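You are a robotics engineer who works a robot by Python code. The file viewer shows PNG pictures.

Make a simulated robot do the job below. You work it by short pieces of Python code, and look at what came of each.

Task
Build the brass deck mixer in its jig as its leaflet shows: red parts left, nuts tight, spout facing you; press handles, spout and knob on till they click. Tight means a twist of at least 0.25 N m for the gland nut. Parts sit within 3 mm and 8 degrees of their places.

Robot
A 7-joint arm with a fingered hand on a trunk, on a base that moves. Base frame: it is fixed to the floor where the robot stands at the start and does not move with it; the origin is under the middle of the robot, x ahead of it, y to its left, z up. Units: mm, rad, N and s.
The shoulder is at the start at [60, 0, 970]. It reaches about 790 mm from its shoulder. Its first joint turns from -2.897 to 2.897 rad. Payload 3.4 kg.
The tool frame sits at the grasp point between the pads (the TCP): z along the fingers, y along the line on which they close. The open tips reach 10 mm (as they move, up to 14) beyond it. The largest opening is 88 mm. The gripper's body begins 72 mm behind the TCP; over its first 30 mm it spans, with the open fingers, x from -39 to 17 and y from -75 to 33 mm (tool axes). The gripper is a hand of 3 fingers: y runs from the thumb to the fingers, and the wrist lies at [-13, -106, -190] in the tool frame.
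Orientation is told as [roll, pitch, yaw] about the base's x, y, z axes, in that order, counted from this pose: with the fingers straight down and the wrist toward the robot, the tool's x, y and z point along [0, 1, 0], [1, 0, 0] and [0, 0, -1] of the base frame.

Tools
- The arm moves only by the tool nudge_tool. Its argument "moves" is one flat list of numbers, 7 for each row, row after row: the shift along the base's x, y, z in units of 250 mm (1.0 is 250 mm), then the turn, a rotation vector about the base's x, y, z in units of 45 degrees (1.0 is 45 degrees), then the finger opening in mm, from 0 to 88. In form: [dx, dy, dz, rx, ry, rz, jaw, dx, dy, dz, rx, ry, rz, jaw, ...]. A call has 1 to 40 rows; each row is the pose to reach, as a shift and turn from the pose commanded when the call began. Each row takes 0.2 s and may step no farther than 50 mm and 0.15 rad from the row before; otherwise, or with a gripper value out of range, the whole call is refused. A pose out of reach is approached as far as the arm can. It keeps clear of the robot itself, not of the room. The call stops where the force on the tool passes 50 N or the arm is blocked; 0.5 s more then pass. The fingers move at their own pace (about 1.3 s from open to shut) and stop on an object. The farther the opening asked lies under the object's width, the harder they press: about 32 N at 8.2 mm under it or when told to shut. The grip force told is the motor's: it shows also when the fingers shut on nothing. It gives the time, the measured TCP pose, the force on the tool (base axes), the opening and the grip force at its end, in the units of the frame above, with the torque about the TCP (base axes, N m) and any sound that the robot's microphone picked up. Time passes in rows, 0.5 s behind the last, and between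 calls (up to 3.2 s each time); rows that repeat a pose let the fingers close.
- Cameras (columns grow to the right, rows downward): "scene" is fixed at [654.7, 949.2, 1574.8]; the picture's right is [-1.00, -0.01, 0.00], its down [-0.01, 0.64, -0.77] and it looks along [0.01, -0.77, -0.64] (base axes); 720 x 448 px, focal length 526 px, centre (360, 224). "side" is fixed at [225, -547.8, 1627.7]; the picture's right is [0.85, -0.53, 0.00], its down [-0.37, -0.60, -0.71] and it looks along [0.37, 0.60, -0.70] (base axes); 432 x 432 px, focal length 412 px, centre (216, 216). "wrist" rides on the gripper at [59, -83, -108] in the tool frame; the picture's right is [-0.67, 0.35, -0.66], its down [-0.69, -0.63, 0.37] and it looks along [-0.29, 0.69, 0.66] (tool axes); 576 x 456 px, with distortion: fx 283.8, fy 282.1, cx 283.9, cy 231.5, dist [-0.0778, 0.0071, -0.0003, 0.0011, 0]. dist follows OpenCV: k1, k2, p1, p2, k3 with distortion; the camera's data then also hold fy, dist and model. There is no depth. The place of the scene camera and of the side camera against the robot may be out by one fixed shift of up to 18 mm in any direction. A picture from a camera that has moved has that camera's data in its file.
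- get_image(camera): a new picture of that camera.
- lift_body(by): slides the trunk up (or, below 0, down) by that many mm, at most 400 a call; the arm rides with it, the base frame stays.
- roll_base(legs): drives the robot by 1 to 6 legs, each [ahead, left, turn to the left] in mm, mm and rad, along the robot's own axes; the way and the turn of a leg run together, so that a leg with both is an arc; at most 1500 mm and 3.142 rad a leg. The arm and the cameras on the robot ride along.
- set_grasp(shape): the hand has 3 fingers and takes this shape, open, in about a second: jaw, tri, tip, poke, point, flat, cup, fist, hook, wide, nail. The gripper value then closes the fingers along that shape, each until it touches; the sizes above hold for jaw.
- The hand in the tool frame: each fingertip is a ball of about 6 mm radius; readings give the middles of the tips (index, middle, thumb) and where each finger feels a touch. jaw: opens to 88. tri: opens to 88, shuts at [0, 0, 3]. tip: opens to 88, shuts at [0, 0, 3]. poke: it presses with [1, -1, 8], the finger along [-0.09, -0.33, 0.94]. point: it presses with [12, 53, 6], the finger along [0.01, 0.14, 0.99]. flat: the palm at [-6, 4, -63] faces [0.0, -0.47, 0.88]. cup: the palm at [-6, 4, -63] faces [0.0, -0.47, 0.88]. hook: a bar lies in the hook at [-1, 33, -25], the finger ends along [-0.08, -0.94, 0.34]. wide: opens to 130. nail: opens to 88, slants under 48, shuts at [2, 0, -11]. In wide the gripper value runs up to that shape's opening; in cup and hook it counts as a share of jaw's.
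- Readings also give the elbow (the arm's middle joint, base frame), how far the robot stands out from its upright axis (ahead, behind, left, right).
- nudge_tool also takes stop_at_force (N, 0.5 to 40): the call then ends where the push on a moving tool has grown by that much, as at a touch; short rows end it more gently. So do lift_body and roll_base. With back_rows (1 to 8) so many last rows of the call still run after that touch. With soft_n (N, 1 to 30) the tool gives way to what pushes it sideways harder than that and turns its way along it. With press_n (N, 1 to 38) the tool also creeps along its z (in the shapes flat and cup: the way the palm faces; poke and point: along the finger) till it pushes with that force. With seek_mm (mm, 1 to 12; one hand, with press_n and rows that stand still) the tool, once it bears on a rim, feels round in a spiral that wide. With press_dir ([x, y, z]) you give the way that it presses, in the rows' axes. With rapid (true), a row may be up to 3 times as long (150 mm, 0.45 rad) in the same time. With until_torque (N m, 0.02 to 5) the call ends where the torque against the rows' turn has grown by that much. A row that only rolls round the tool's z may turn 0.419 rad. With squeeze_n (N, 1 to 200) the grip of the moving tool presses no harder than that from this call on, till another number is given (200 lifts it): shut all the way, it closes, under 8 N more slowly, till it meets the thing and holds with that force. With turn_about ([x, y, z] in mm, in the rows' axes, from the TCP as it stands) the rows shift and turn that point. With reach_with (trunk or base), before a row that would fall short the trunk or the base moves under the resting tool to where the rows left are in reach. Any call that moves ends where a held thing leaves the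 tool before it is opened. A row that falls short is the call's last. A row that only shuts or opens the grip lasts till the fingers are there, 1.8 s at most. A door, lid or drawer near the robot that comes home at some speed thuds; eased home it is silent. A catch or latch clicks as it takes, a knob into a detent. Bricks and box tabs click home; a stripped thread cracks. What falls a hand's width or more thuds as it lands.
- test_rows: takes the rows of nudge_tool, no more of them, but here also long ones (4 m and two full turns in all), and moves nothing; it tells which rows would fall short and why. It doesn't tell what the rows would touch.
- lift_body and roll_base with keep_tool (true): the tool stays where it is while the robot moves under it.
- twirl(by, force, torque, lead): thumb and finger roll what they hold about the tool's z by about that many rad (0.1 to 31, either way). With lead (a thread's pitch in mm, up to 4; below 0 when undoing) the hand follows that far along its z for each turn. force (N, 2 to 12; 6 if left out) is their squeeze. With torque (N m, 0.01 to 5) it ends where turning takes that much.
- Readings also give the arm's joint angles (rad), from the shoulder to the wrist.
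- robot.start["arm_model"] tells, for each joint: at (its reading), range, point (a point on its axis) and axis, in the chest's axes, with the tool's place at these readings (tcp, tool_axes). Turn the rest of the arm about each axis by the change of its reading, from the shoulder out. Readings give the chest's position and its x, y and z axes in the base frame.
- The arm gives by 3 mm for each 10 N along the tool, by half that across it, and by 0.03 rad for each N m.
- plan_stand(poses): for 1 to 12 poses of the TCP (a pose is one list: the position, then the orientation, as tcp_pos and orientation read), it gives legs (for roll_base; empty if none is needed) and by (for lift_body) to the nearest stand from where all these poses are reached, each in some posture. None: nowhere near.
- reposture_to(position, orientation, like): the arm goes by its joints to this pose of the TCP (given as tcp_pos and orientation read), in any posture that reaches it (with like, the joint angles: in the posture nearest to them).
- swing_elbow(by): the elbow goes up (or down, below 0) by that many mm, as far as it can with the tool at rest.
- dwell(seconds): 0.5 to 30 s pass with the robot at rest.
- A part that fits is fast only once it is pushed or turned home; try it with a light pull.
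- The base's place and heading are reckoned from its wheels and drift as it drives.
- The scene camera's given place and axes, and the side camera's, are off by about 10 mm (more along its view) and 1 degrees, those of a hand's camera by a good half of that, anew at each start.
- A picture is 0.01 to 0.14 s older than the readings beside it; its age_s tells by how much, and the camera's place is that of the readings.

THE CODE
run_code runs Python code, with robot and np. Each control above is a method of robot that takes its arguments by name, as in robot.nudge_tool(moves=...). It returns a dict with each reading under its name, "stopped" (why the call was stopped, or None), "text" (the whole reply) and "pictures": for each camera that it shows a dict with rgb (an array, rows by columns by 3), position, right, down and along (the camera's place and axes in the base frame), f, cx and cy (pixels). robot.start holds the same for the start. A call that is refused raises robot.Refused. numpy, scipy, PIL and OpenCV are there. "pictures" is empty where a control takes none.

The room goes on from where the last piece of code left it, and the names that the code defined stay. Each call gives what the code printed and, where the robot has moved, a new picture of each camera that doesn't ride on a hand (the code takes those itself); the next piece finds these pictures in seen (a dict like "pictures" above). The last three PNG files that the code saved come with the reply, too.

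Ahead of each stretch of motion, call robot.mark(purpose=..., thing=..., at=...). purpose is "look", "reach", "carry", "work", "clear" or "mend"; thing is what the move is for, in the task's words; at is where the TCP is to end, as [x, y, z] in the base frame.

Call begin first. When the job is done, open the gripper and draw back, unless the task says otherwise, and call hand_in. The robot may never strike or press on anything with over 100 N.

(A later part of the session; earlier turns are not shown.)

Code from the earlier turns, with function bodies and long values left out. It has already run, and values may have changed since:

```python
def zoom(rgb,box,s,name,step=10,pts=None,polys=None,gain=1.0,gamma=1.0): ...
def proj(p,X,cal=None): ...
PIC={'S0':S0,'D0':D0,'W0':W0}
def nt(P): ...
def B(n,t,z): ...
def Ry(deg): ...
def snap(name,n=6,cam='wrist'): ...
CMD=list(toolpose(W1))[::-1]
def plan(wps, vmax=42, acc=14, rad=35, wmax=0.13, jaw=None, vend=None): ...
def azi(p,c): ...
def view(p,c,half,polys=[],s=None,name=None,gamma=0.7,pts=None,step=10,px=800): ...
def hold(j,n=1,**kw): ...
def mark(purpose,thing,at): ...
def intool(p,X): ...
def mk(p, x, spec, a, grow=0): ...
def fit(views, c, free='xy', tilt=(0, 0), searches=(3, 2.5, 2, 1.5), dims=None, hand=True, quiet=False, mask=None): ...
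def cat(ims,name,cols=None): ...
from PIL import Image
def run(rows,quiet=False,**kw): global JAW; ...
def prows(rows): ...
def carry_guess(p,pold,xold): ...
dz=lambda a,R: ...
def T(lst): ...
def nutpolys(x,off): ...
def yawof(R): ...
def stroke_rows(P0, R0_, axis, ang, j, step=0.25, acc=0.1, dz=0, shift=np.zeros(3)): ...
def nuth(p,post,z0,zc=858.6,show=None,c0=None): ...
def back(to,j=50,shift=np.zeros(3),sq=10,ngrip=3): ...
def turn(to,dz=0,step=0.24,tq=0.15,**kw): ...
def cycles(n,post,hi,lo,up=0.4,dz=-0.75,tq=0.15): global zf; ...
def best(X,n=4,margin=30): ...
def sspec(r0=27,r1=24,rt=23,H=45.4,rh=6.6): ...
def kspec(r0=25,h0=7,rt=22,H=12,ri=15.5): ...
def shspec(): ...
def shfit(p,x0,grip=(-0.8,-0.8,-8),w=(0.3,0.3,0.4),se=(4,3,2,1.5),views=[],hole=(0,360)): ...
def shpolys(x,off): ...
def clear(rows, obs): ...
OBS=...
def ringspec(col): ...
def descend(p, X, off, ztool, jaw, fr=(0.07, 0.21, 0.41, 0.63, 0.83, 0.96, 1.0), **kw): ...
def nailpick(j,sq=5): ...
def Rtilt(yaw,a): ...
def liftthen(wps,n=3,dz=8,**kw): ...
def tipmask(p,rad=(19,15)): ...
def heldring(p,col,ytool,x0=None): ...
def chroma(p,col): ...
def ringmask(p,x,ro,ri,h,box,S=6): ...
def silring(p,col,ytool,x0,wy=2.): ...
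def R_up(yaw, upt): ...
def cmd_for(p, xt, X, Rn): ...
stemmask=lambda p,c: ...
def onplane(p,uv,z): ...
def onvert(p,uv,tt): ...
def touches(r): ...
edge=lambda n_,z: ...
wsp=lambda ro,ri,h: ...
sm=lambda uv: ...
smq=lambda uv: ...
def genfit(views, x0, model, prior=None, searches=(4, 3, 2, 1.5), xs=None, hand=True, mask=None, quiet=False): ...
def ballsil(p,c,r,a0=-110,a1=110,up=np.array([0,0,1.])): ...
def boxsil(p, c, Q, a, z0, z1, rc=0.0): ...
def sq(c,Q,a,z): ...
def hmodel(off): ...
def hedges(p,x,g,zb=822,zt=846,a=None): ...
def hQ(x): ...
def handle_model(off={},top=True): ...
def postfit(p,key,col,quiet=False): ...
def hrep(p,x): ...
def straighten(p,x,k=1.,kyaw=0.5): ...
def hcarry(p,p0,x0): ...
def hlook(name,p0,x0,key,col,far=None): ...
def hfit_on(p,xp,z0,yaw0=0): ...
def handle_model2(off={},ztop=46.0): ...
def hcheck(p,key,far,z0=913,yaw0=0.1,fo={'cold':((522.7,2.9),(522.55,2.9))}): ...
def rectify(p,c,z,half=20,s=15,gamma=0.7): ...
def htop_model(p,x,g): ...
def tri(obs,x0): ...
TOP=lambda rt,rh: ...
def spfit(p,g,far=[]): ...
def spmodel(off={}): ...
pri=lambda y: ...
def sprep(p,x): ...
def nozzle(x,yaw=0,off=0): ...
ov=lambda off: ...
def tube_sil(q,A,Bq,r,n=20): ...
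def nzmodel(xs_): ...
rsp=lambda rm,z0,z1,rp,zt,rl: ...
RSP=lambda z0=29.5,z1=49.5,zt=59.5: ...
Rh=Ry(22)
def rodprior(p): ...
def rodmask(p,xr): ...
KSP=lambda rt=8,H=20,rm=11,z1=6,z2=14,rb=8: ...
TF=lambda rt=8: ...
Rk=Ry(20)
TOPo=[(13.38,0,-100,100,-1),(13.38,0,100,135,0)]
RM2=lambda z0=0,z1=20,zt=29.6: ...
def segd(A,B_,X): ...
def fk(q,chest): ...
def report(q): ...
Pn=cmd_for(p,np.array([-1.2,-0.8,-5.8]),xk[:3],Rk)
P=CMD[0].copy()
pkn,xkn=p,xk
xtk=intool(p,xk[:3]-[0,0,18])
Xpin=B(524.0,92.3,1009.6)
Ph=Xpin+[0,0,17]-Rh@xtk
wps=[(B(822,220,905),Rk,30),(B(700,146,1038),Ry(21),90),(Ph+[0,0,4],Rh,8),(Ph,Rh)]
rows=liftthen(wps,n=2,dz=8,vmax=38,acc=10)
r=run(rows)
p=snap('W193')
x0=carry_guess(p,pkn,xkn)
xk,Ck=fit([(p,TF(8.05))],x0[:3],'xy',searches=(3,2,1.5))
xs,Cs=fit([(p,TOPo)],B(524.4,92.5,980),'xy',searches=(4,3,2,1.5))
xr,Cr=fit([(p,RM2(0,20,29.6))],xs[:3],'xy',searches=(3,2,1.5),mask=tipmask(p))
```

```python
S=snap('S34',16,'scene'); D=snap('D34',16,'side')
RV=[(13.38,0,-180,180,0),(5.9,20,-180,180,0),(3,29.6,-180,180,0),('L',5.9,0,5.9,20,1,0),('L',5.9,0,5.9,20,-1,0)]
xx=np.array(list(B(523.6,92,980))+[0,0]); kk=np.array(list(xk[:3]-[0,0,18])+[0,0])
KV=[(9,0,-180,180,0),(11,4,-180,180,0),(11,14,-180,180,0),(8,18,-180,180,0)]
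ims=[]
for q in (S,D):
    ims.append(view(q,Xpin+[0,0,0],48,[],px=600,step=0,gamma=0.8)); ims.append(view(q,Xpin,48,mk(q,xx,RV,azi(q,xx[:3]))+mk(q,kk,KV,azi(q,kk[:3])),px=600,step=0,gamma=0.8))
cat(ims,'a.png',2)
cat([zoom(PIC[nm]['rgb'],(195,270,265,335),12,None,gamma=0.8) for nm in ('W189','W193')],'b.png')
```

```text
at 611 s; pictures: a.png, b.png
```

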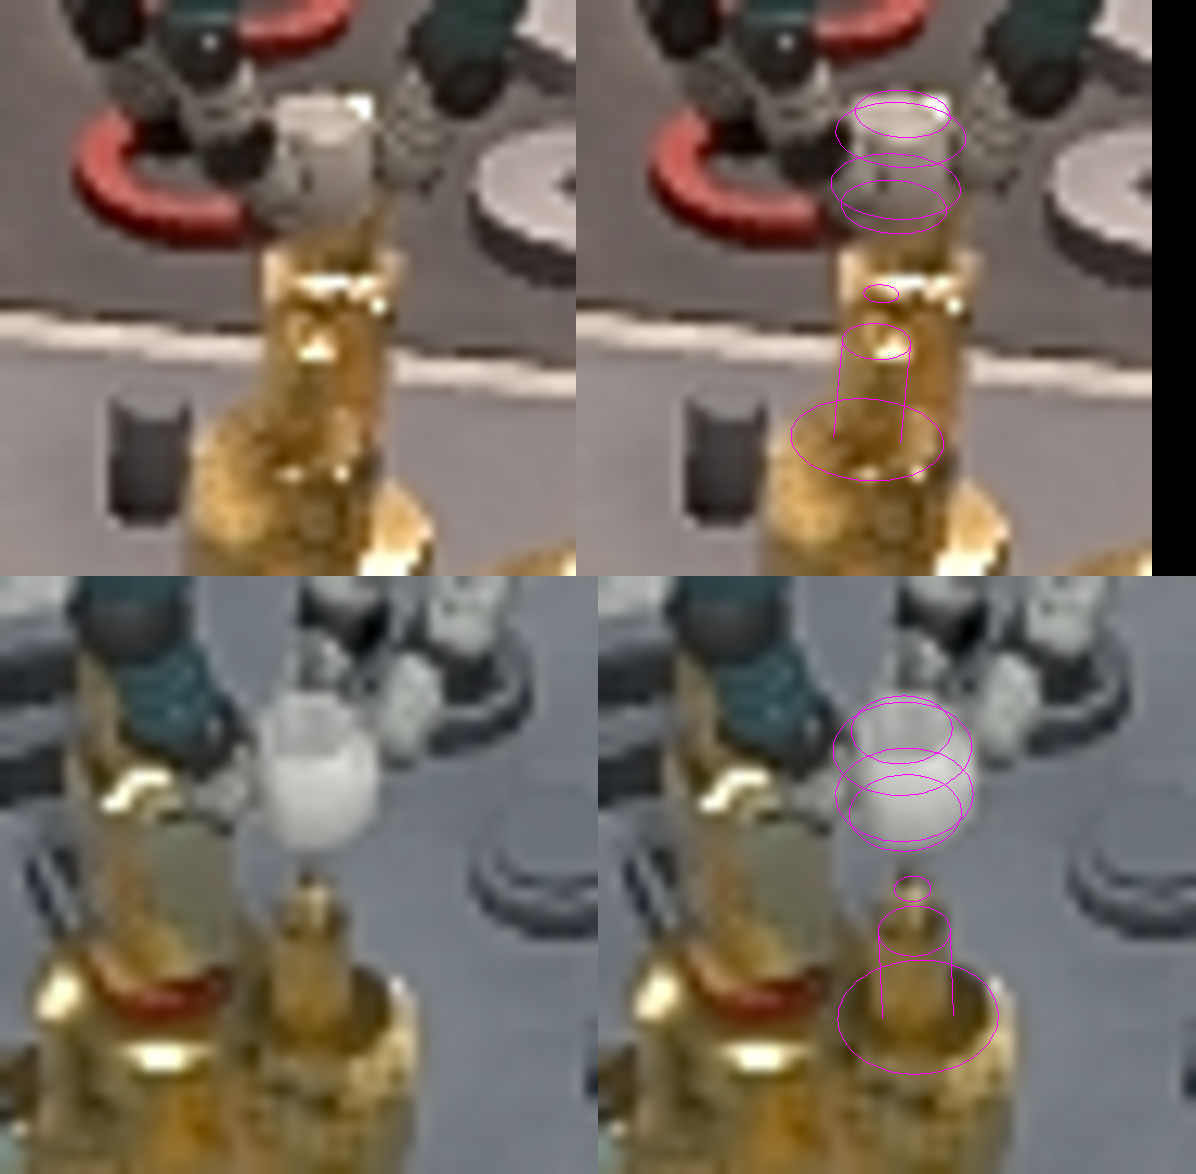

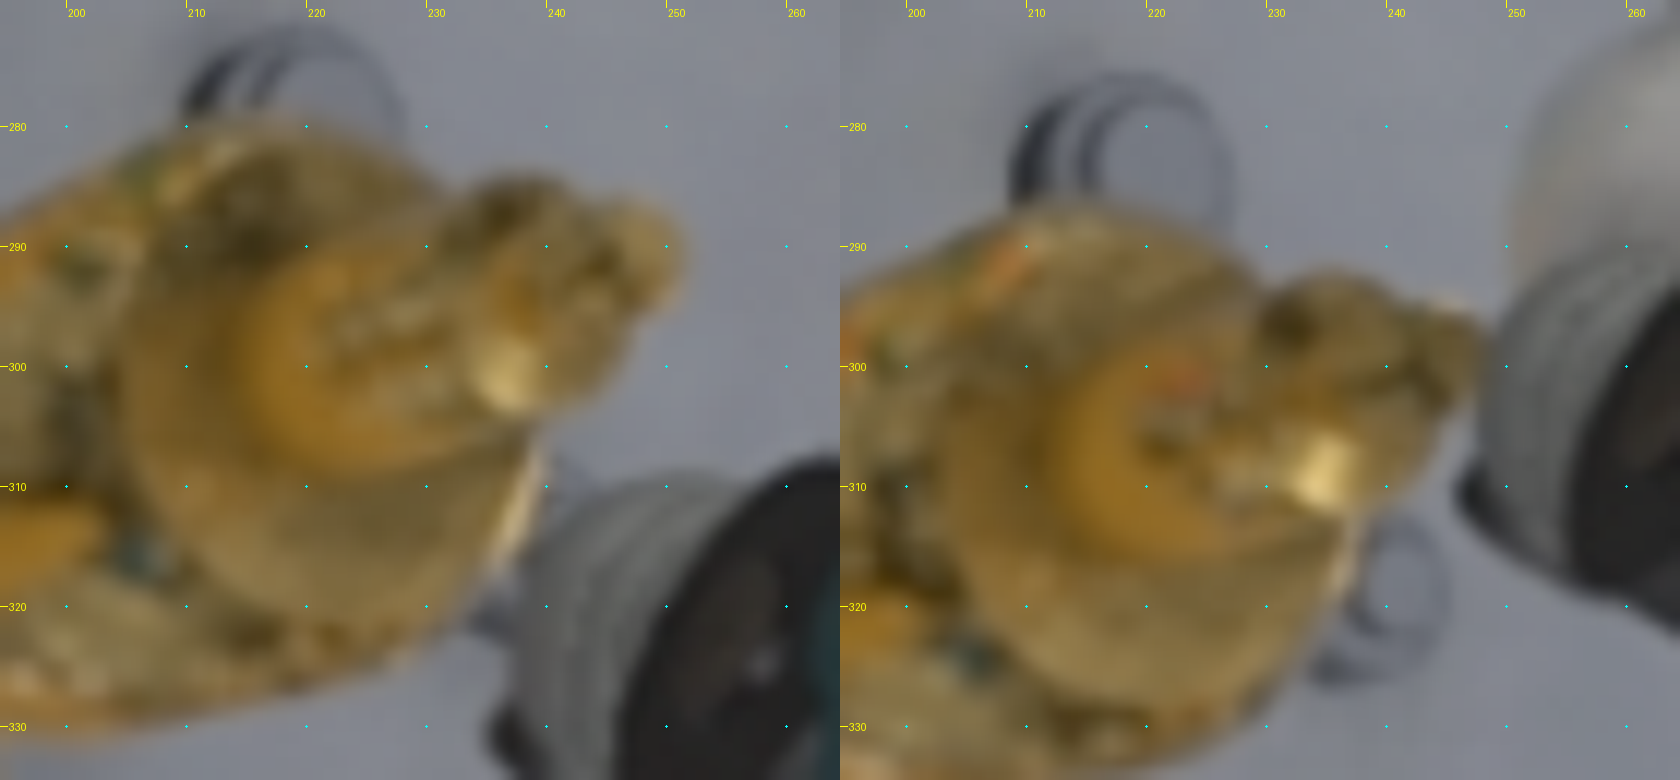

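```python
pkn,xkn=p,xk
P=CMD[0].copy(); R=CMD[1].copy(); d=B(0.6,0,-15)
r=run([(P+d*f,R,0) for f in (0.3,0.7,0.95,1)])
p=snap('W194')
x0=carry_guess(p,pkn,xkn)
xk,Ck=fit([(p,TF(8.05))],x0[:3],'xy',searches=(3,2,1.5))
TOPn=[(13.38,0,-100,70,-1)]
xs,Cs=fit([(p,TOPn)],B(523.6,92,980),'xy',searches=(4,3,2,1.5))
RM3=[('L',5.9,3,5.9,17,1,0),('L',5.9,3,5.9,17,-1,0),(5.8,0,-70,70,0)]
xr,Cr=fit([(p,RM3)],xs[:3],'xy',searches=(3,2,1.5),mask=tipmask(p))
S=snap('S35',16,'scene'); D=snap('D35',16,'side')
cat([view(p,Xpin+[0,0,-5],33,[],px=700),view(p,Xpin+[0,0,-5],33,Ck[0]+Cs[0]+Cr[0],px=700),view(S,Xpin,40,[],px=600,step=0,gamma=0.8),view(D,Xpin,40,[],px=600,step=0,gamma=0.8)],'a.png',2)
```

```text
t=612.0 pos=[ 534.4    2.7 1024.8] nt=[525.6  96.6] ori=[-0.1 -0.2 21.8] F=[-0.4, -0.4, 1.3] T=[0.0, 0.03, -0.01] gap=15.1 ff=9.0 tips [[5.0, 10.1, 2.9], [-8.9, 12.8, 2.7], [1.9, -14.9, 2.3]] | touch: [[1.6, 6.9, 2.8], [-8.3, 9.1, 3.2], [-0.9, -10.8, 2.7]] ; joints allow a turn about the tool's z of: [0.175, -1.571] | stopped: None
   cmd nt [ 524.64   96.01 1025.16] err [ 1.05  0.39 -0.36] rows 4 q [0.611, -0.482, 0.108, 1.972, 0.494, 1.166, -0.787] chest z 909.0
fit nt [ 525.67   92.29 1029.41]  in tool [-4.2  -1.   -4.44]  res 0.01 n 44
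fit nt [523.26  93.29 980.  ]  in tool [-2.3  -3.07 44.96]  res 0.27 n 31
fit nt [522.09  93.21 980.  ]  in tool [-1.94 -4.19 44.96]  res 0.38 n 55
at 612 s; pictures: scene, side, a.png
```

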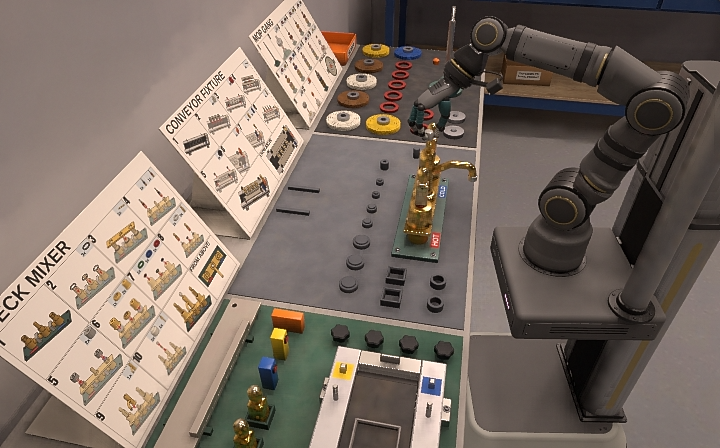

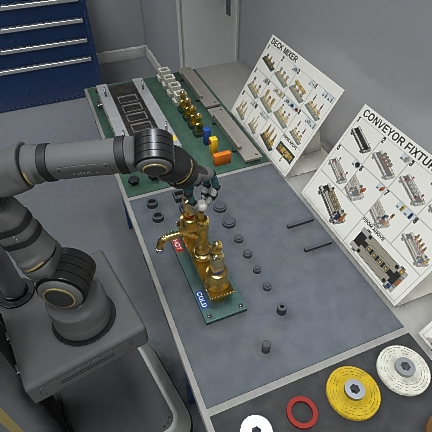

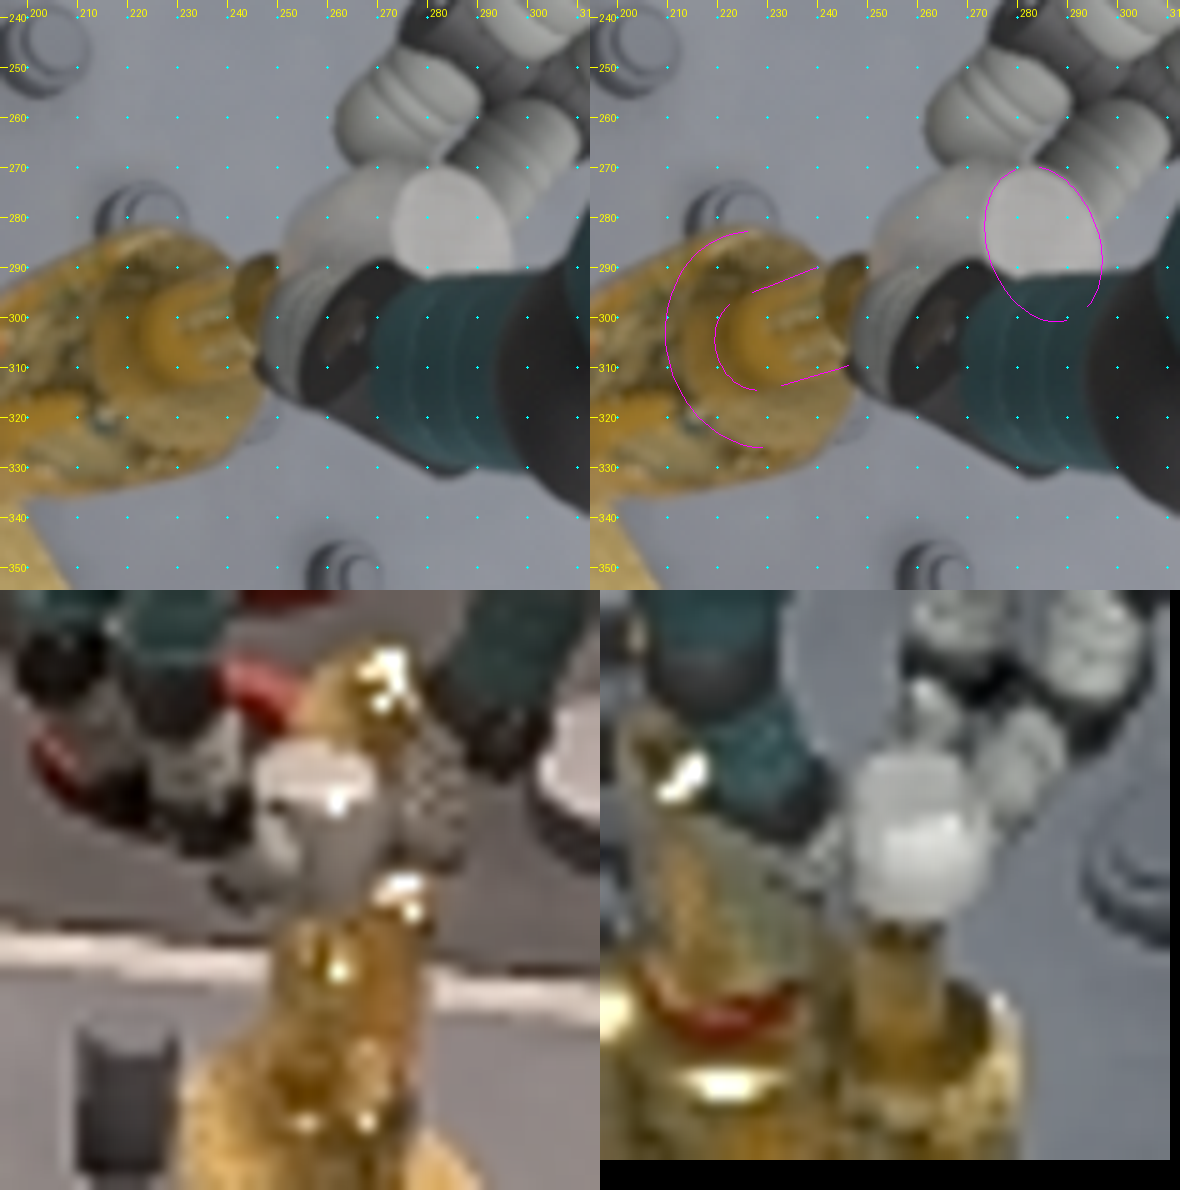

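```python
TOPn=[(13.38,0,-95,55,-1),(13.38,0,90,125,0)]
for n0,t0 in ((525.2,92.3),(524.8,92.0)):
    xs,Cs=fit([(p,TOPn)],B(n0,t0,980),'xy',searches=(1.5,1.5,1.2))
xr,Cr=fit([(p,RM3)],xs[:3],'xy',searches=(1.5,1.5,1.2),mask=tipmask(p))
# same specs on the earlier views for reference
for nm,g in (('W193',B(523.35,91.89,980)),('W189',B(524.44,92.69,980))):
    a_,_=fit([(PIC[nm],TOPn)],g,'xy',searches=(1.5,1.5,1.2)); b_,_=fit([(PIC[nm],RM3)],g,'xy',searches=(1.5,1.5,1.2))
KB=[(9.3,0,-75,10,0),('L',11,5,11,13,-1,0)]
kk=np.array(list(xk[:3]-[0,0,18])+[0,0]); xx=np.array(list(xs[:3])+[0,0])
ims=[zoom(p['rgb'],(205,262,300,335),8,None,gamma=0.8),zoom(p['rgb'],(205,262,300,335),8,None,gamma=0.8,polys=[proj(p,c) for c in Cs[0]+Cr[0]+mk(p,kk,KV,azi(p,kk[:3]))+mk(p,xx,RV[1:3],azi(p,kk[:3]))])]
for q in (S,D): ims.append(view(q,Xpin,40,mk(q,xx,RV,azi(q,xx[:3]))+mk(q,kk,KV,azi(q,kk[:3])),px=700,step=0,gamma=0.8))
cat(ims,'a.png',2)
```

```text
fit nt [524.59  91.53 980.  ]  in tool [-4.43 -2.49 44.97]  res 0.24 n 24
fit nt [524.62  91.56 980.  ]  in tool [-4.42 -2.45 44.97]  res 0.24 n 25
fit nt [525.63  91.78 980.  ]  in tool [-4.58 -1.43 44.97]  res 0.22 n 45
fit nt [523.36  91.76 980.  ]  in tool [-4.72 -1.05 60.44]  res 0.10 n 27
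fit nt [524.36  91.94 980.  ]  in tool [-4.93 -0.06 60.45]  res 0.20 n 61
fit nt [524.46  92.61 980.  ]  in tool [-1.87  1.67 56.09]  res 0.19 n 21
fit nt [525.32  92.56 980.  ]  in tool [-2.24  2.45 56.1 ]  res 0.19 n 49
at 612 s; pictures: a.png
```

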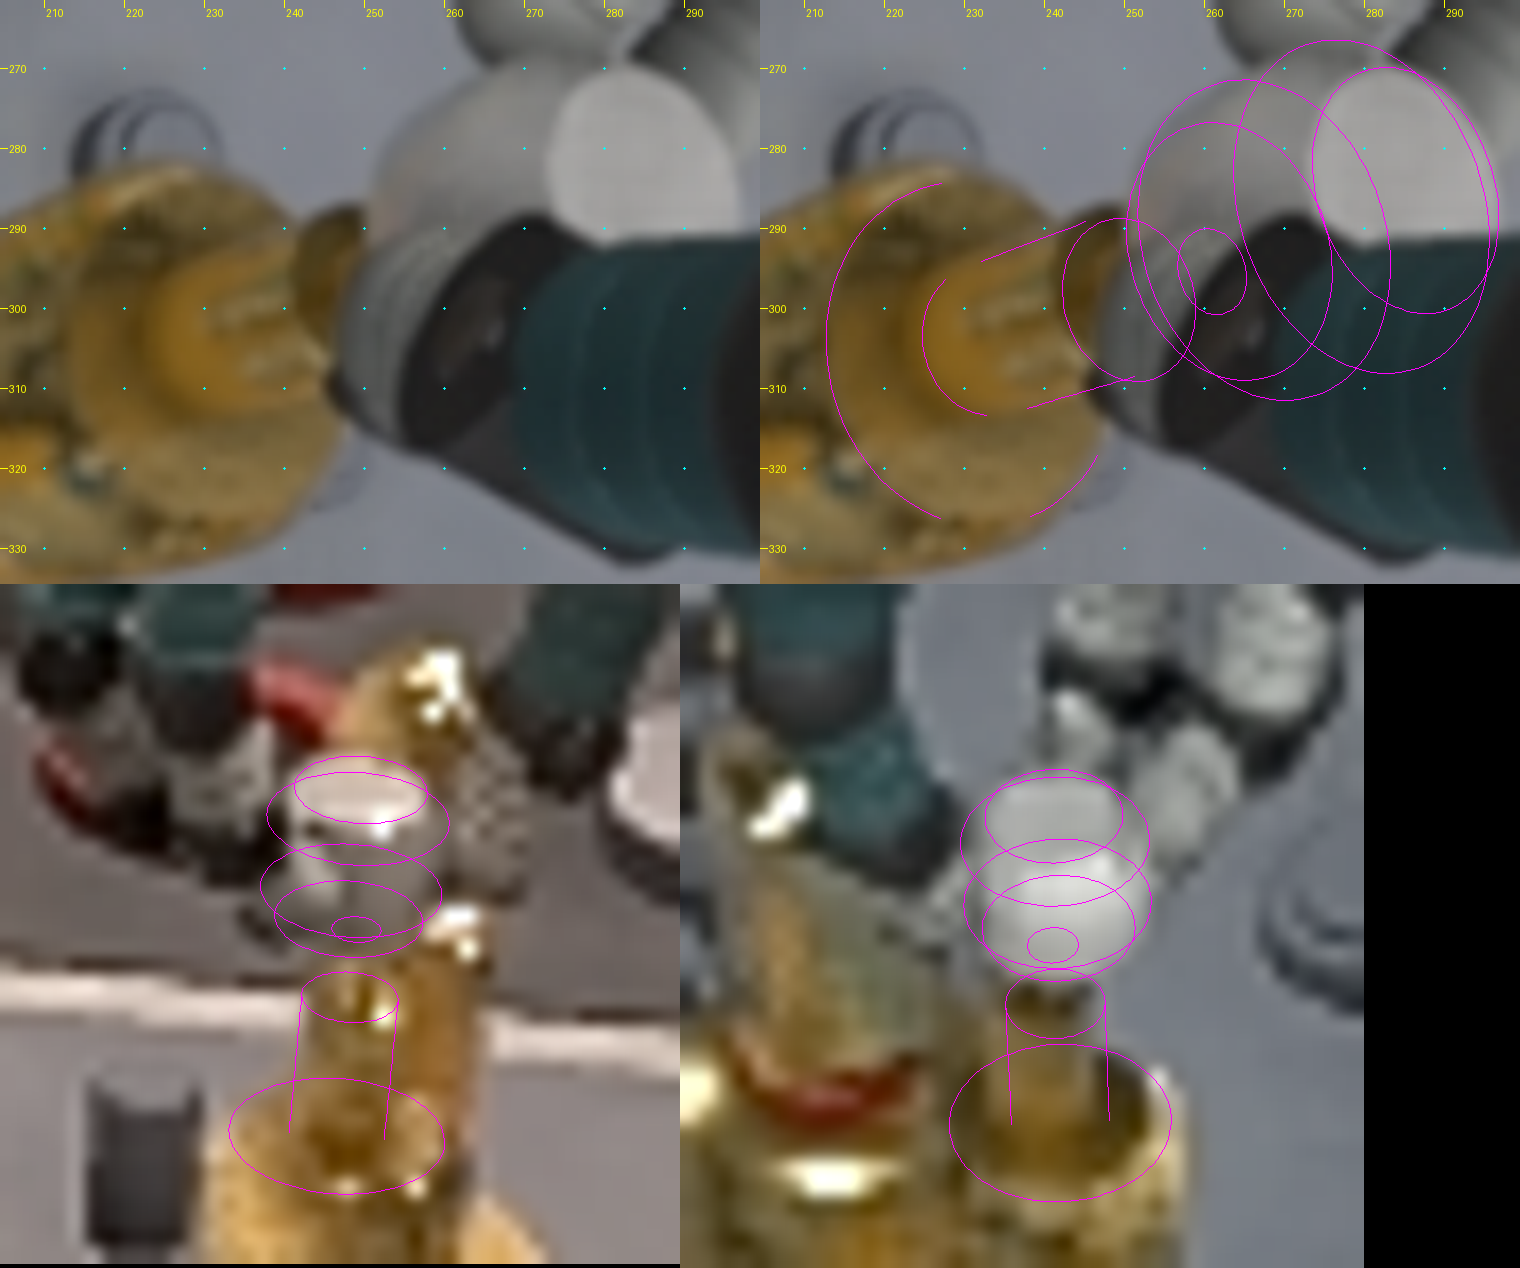

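```python
P=CMD[0].copy(); R=CMD[1].copy(); sh=R@np.array([0.2,-1.4,0])
mark('work','knob',P+sh+[0,0,-12])
rows=[(P+sh+[0,0,-d],R,0) for d in (0.3,1.5,3,5,7,9,11,12.5,14,15.5,17)]
r=run(rows,stop_at_force=6)
p=snap('W195')
print(touches(r))
x0=carry_guess(p,pkn,xkn)
xk,Ck=fit([(p,TF(8.05))],x0[:3],'xy',searches=(3,2,1.5))
S=snap('S36',16,'scene'); D=snap('D36',16,'side')
cat([view(p,Xpin+[0,0,-8],33,Ck[0],px=600),view(S,Xpin,40,[],px=600,step=0,gamma=0.8),view(D,Xpin,40,[],px=600,step=0,gamma=0.8)],'a.png')
```

```text
t=614.4 pos=[ 532.7    0.4 1014.6] nt=[524.3  94. ] ori=[-0.1 -0.2 21.8] F=[-0.6, 0.3, 2.5] T=[0.02, -0.01, 0.03] gap=15.0 ff=13.0 tips [[5.3, 8.7, 3.5], [-8.9, 12.8, 2.7], [1.9, -14.9, 2.3]] | touch: [[2.2, 6.8, 3.0], [-7.5, 9.1, 3.1], [-0.6, -10.7, 1.9]] ; joints allow a turn about the tool's z of: [0.175, -1.571] ; heard: snap ; stopped in row 10: the force on the tool changed by as much as was asked; the commanded pose now lies on the row's line, as far along as the tool got | stopped: stopped in row 10: the force on the tool changed by as much as was asked; the commanded pose now lies on the row's line, as far along as the tool got
   cmd nt [ 524.34   94.02 1014.6 ] err [0. 0. 0.] rows 11 q [0.604, -0.49, 0.099, 2.009, 0.497, 1.141, -0.803] chest z 908.8
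[array([2.2, 6.8, 3. ]), array([-7.5,  9.1,  3.1]), array([ -0.6, -10.7,   1.9])]
fit nt [ 525.72   89.62 1019.08]  in tool [-5.25 -0.33 -4.44]  res 0.25 n 46
at 614 s; pictures: scene, side, a.png
```

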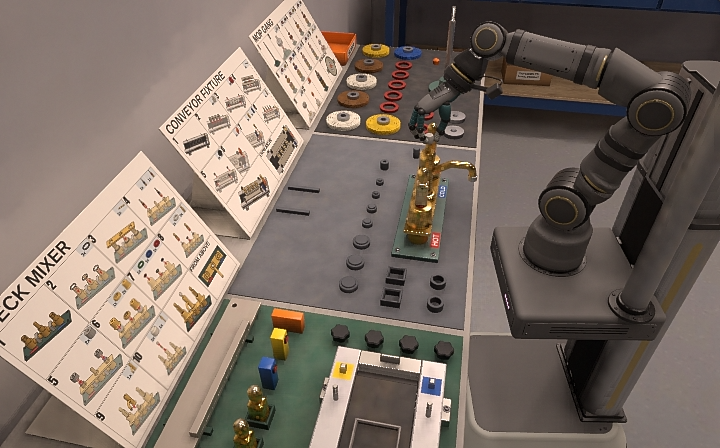

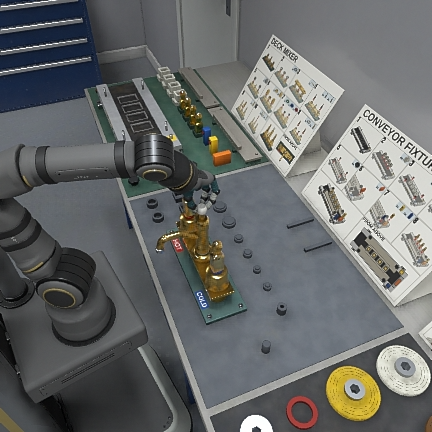

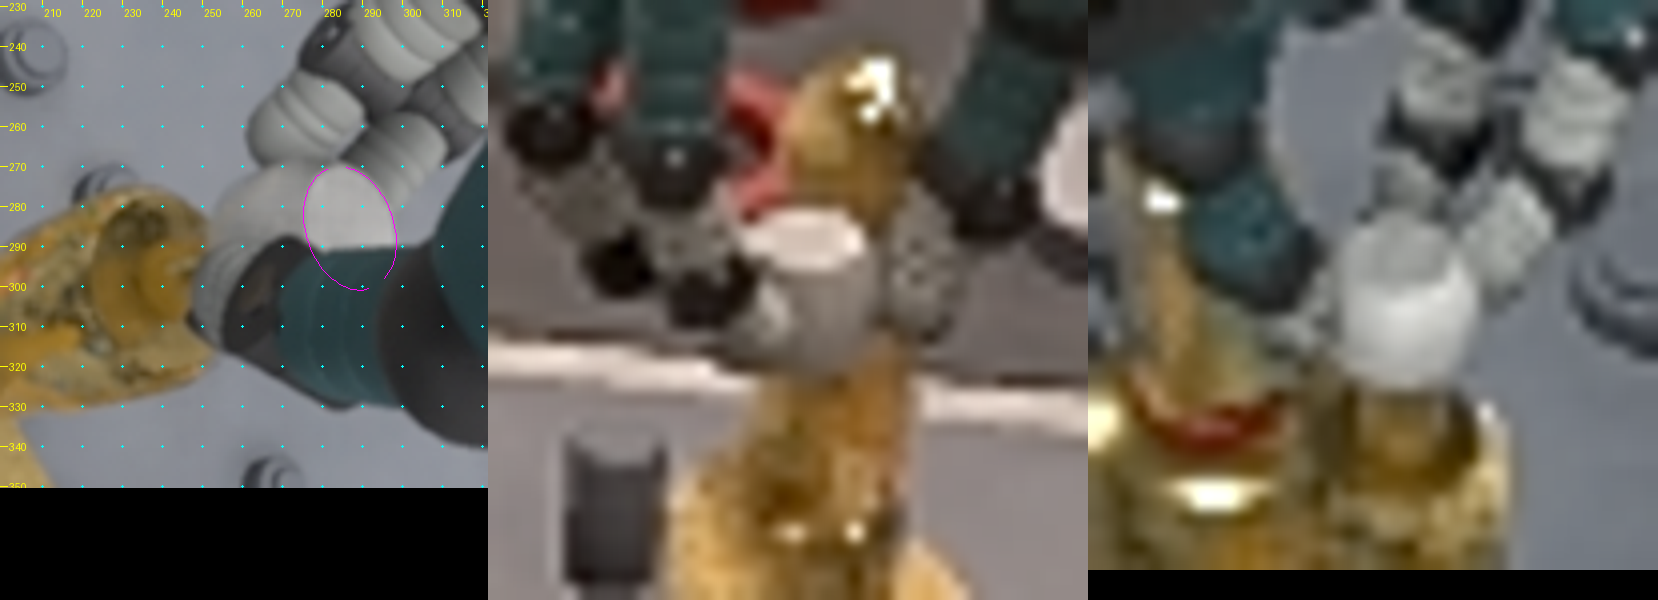

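```python
P=CMD[0].copy(); R=CMD[1].copy(); Pseat=P.copy()
r=run([(P+[0,0,d],R,0) for d in (2,4,5,5)],stop_at_force=6)
p=snap('W196')
D=snap('D37',16,'side')
cat([zoom(PIC[nm]['rgb'],(205,262,300,335),8,None,gamma=0.8) for nm in ('W195','W196')]+[view(PIC[nm],Xpin,40,[],px=600,step=0,gamma=0.8) for nm in ('D36','D37')],'a.png',2)
```

```text
t=615.5 pos=[ 532.4    1.1 1019. ] nt=[523.9  94.7] ori=[-0.1 -0.2 21.8] F=[0.3, 0.6, 0.1] T=[0.02, 0.03, 0.01] gap=14.7 ff=9.4 tips [[4.5, 9.2, 3.0], [-9.6, 12.5, 2.8], [0.2, -14.5, 2.0]] | touch: [[2.6, 7.0, 3.0], [-8.9, 9.2, 3.6], [-1.2, -11.4, 2.3]] ; joints allow a turn about the tool's z of: [0.175, -1.571] | stopped: None
   cmd nt [ 524.34   94.02 1019.6 ] err [-0.3  0.7 -0.6] rows 4 q [0.604, -0.487, 0.101, 1.991, 0.492, 1.155, -0.794] chest z 908.9
at 615 s; pictures: scene, side, a.png
```

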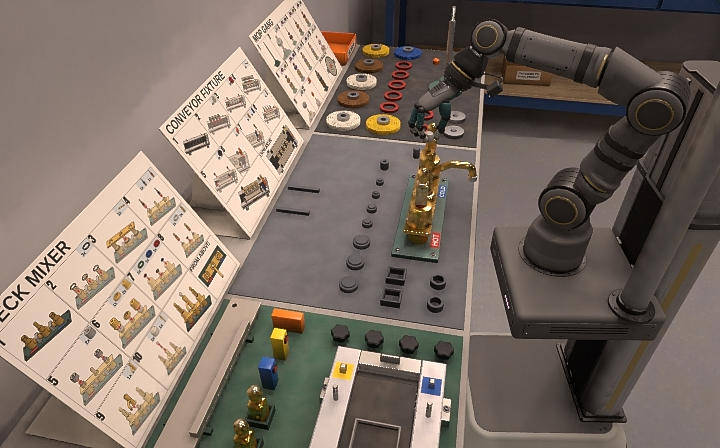

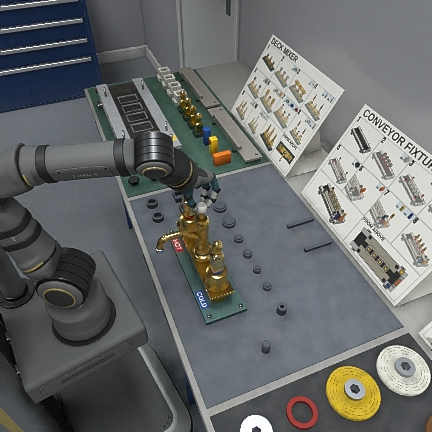

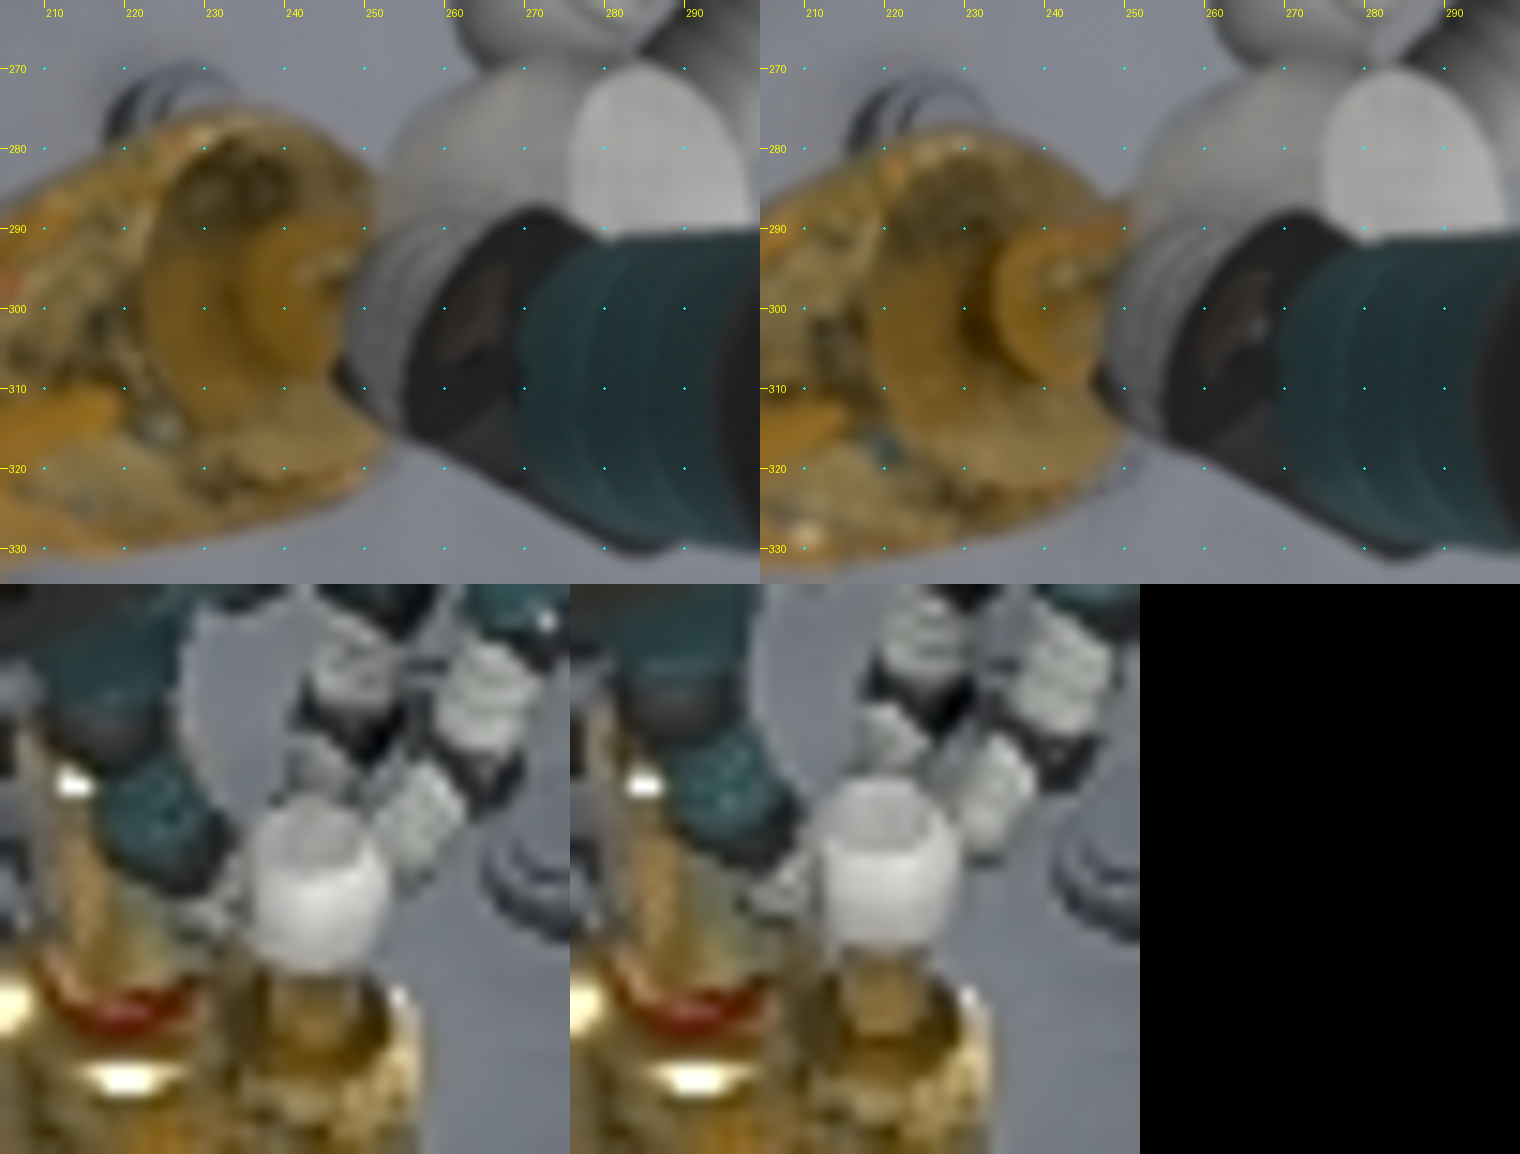

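```python
r=run([(Pseat+[0,0,d],R,0) for d in (3,1.2,0,-0.7)],stop_at_force=3)
CMD[1]=R
P=CMD[0].copy()
Pend=B(545,80,1150)
mark('clear','knob',Pend)
rows=[(P,R,34),(P+[0,0,3],R,42),(P+[0,0,14],R,50),(P+[0,0,34],R,60)]
CMD[0]=rows[-1][0].copy(); rr=plan([(Pend,R)],vmax=40,acc=22,jaw=lambda u:60+28*min(1,u*1.3)); CMD[0]=P
rows+=rr
prows(rows); print(T([(a,b) for a,b,c in rows]))
```

```text
t=616.5 pos=[ 534.1    1.1 1015.1] nt=[525.6  95. ] ori=[-0.1 -0.2 21.8] F=[0.2, 0.1, 2.3] T=[-0.03, 0.03, 0.03] gap=14.9 ff=9.4 tips [[4.5, 9.2, 3.0], [-9.6, 12.5, 2.8], [0.2, -14.5, 2.0]] | touch: [[2.3, 7.1, 3.6], [-9.2, 8.9, 2.6], [-1.1, -10.4, 2.1]] ; joints allow a turn about the tool's z of: [0.175, -1.571] | stopped: None
   cmd nt [ 524.34   94.02 1013.9 ] err [1.4 0.7 1.2] rows 4 q [0.6, -0.49, 0.099, 2.009, 0.496, 1.14, -0.801] chest z 909.0
[ 524.3   94.  1013.9] yaw 22.0 j 34 wd 218
[ 524.3   94.  1016.9] yaw 22.0 j 42 wd 218
[ 524.3   94.  1027.9] yaw 22.0 j 50 wd 218
[ 524.3   94.  1047.9] yaw 22.0 j 60 wd 218
[ 526.4   92.6 1058.2] yaw 22.0 j 64 wd 220
[ 531.5   89.1 1083.4] yaw 22.0 j 73 wd 226
[ 537.8   84.9 1114.5] yaw 22.0 j 84 wd 234
[ 542.9   81.4 1139.7] yaw 22.0 j 88 wd 239
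[ 545.   80. 1150.] yaw 22.0 j 88 wd 242
every row is in reach
at 616 s; pictures: scene, side
```

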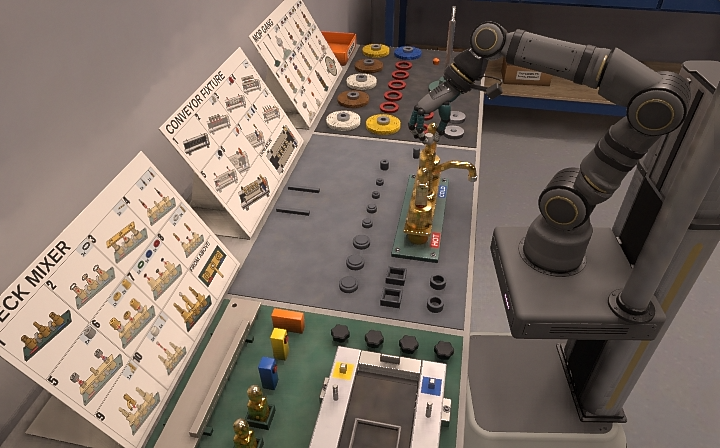

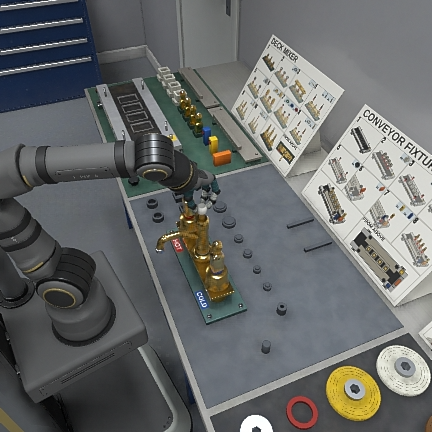

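```python
r=run(rows)
p=snap('W197'); S=snap('S38',16,'scene'); D=snap('D38',16,'side')
M=B(515,92,925)
zoom(p['rgb'],(0,60,400,456),3,'a.png',step=0,gamma=0.8)
cat([view(S,M,165,[],px=850,step=0,gamma=0.8),view(D,M,165,[],px=850,step=0,gamma=0.8)],'b.png')
```

```text
t=619.9 pos=[ 549.9  -13.  1149. ] nt=[543.6  83.9] ori=[ 0.1 -0.1 21.8] F=[1.0, 0.1, -0.4] T=[0.0, 0.0, 0.0] gap=88.0 ff=0.1 tips [[5.0, 48.1, 1.8], [-9.6, 50.2, 3.1], [0.2, -49.6, 1.2]] | joints allow a turn about the tool's z of: [1.745, -0.873] | stopped: None
   cmd nt [ 545.   80. 1150.] err [-0.68  4.03 -1.  ] rows 9 q [0.599, -0.223, 0.091, 1.33, 0.422, 1.515, -0.616] chest z 908.9
at 620 s; pictures: scene, side, a.png, b.png
```

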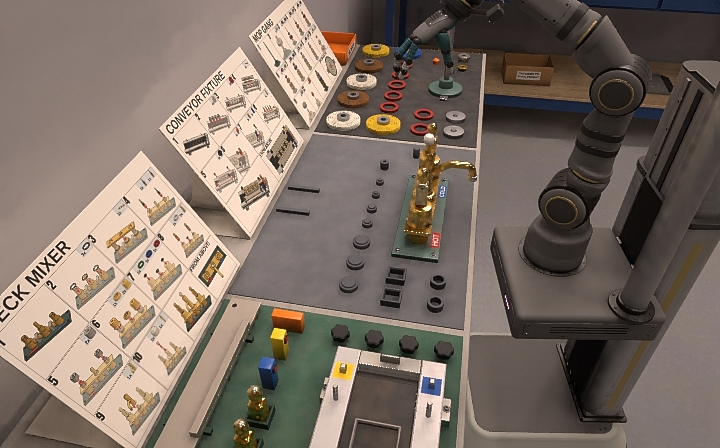

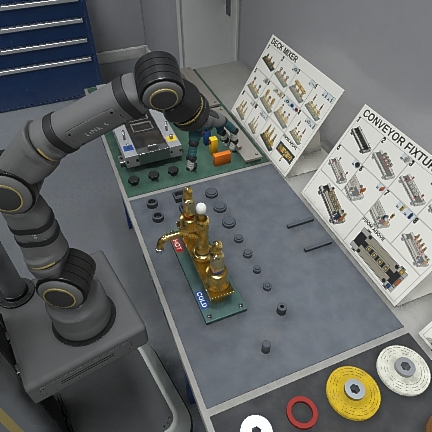

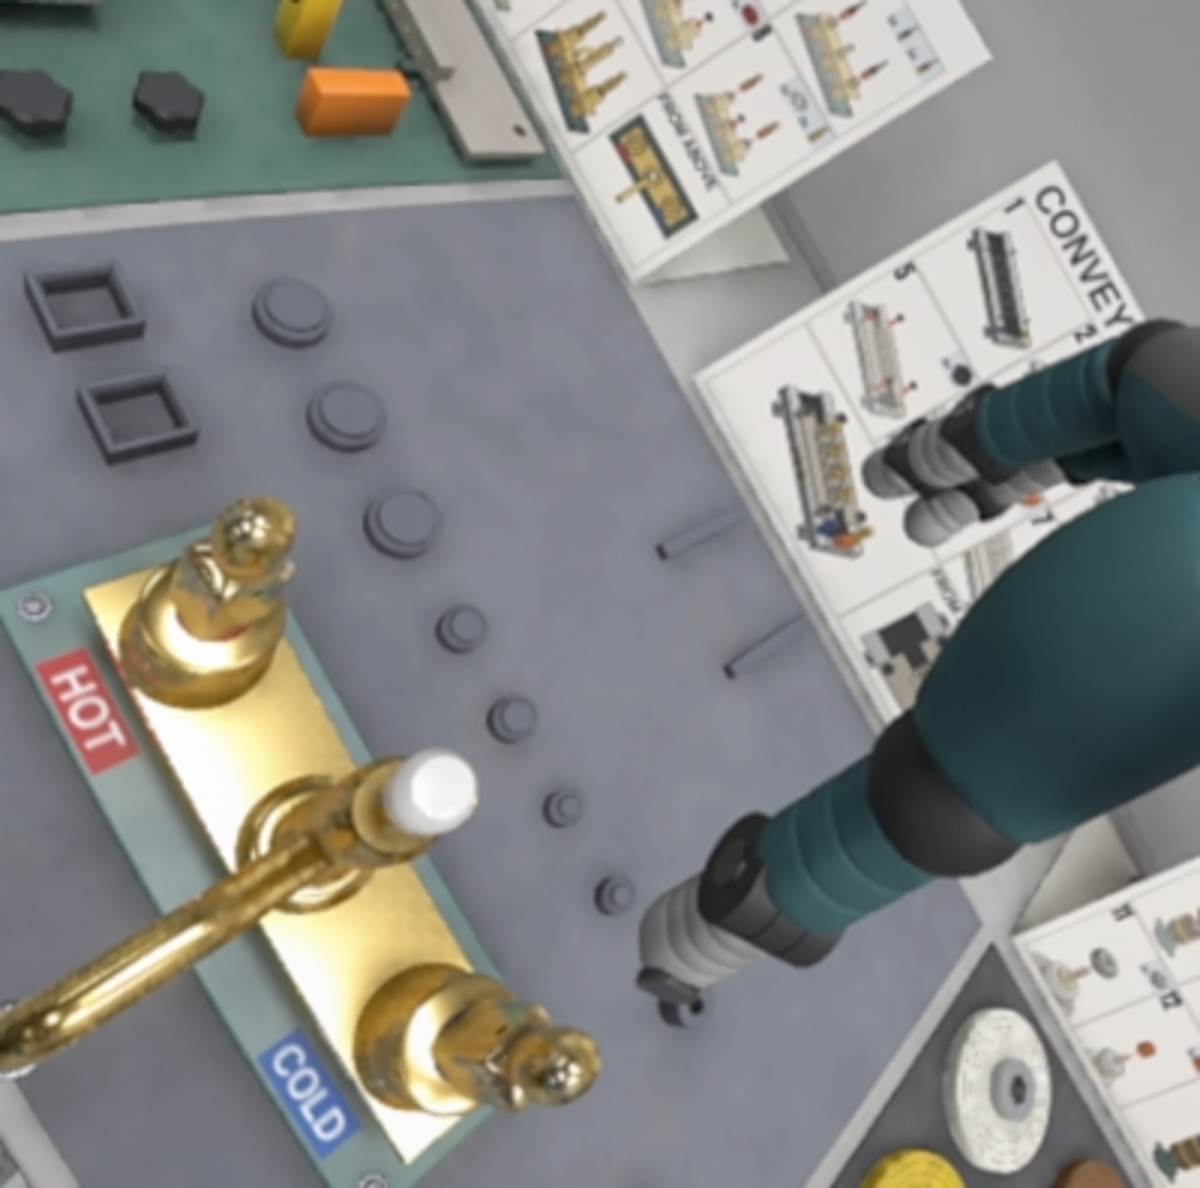

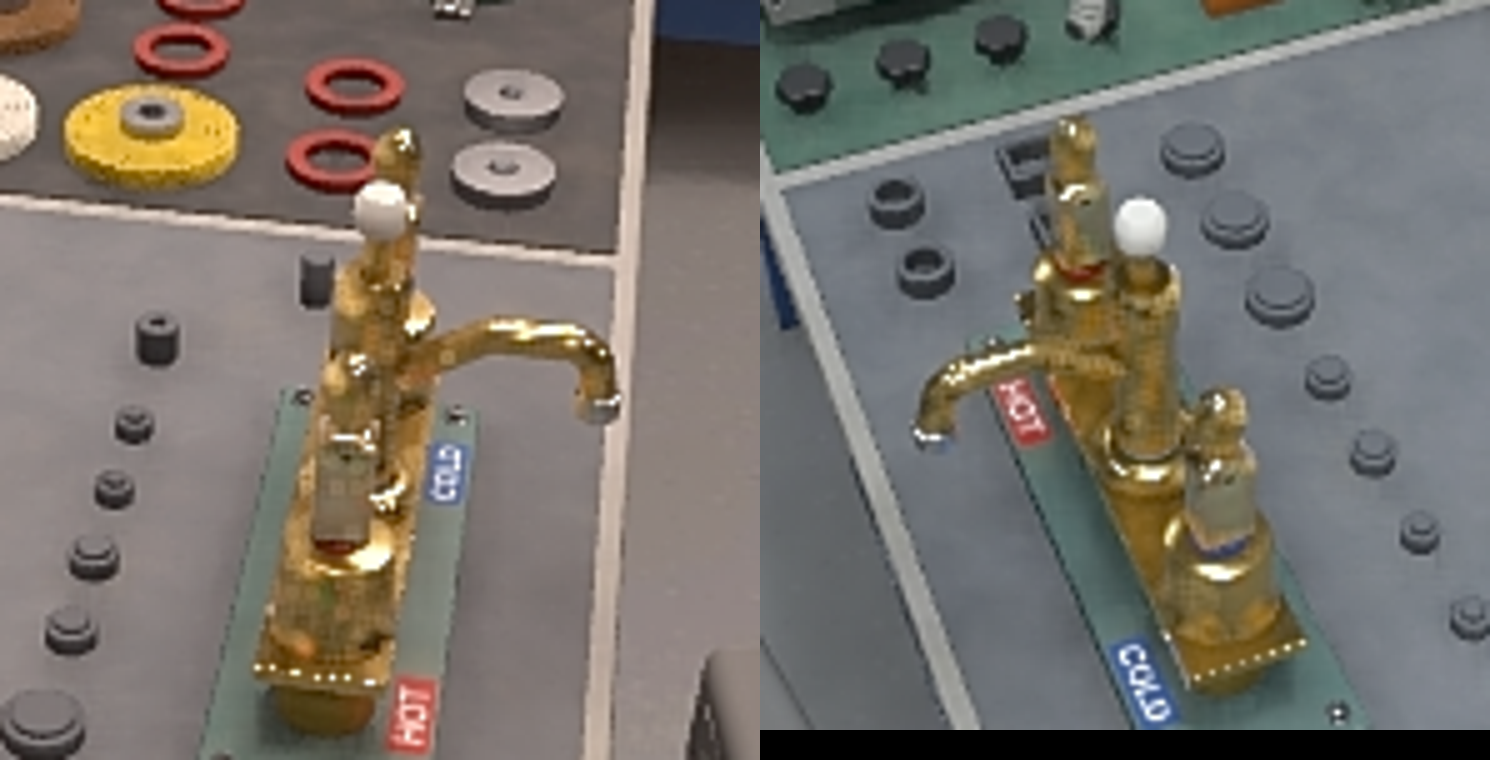

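```python
xs,Cs=fit([(p,[(13.38,0,-110,110,-1)])],B(524,92,980),'xy',searches=(4,3,2,1.5))
xk,Ck=fit([(p,[(8.05,0,-80,80,0),(8.05,0,100,260,0)])],xs[:3]+[0,0,38],'xy',searches=(4,3,2,1.5))
print('knob top vs spout axis',nt(xk[:3])-nt(xs[:3]))
xx=np.array(list(B(523.6,92,980))+[0,0]); kk=np.array(list(B(523.6,92,1000))+[0,0])
ims=[view(p,B(524,92,1000),36,Cs[0]+Ck[0],px=600,step=0,gamma=0.9)]
for q in (S,D): ims.append(view(q,B(524,92,1000),40,mk(q,xx,RV[:1],azi(q,xx[:3]))+mk(q,kk,KV,azi(q,kk[:3])),px=600,step=0,gamma=0.9))
cat(ims,'a.png')
cat([Image.fromarray(np.uint8(PIC[k]['rgb'])) for k in ('S0','D0','S38','D38')],'b.png',2)
ds=[Image.fromarray(np.uint8(np.clip(np.abs(np.float32(PIC[a]['rgb'])-np.float32(PIC[b]['rgb']))*3,0,255))) for a,b in (('S0','S38'),('D0','D38'))]
cat(ds,'c.png')
```

```text
fit nt [523.55  92.92 980.  ]  in tool [ 14.99 -15.55 169.65]  res 0.13 n 54
fit nt [ 523.8    93.48 1018.  ]  in tool [ 15.44 -15.01 131.66]  res 0.26 n 71
knob top vs spout axis [ 0.25  0.56 38.  ]
at 620 s; pictures: a.png, b.png, c.png
```

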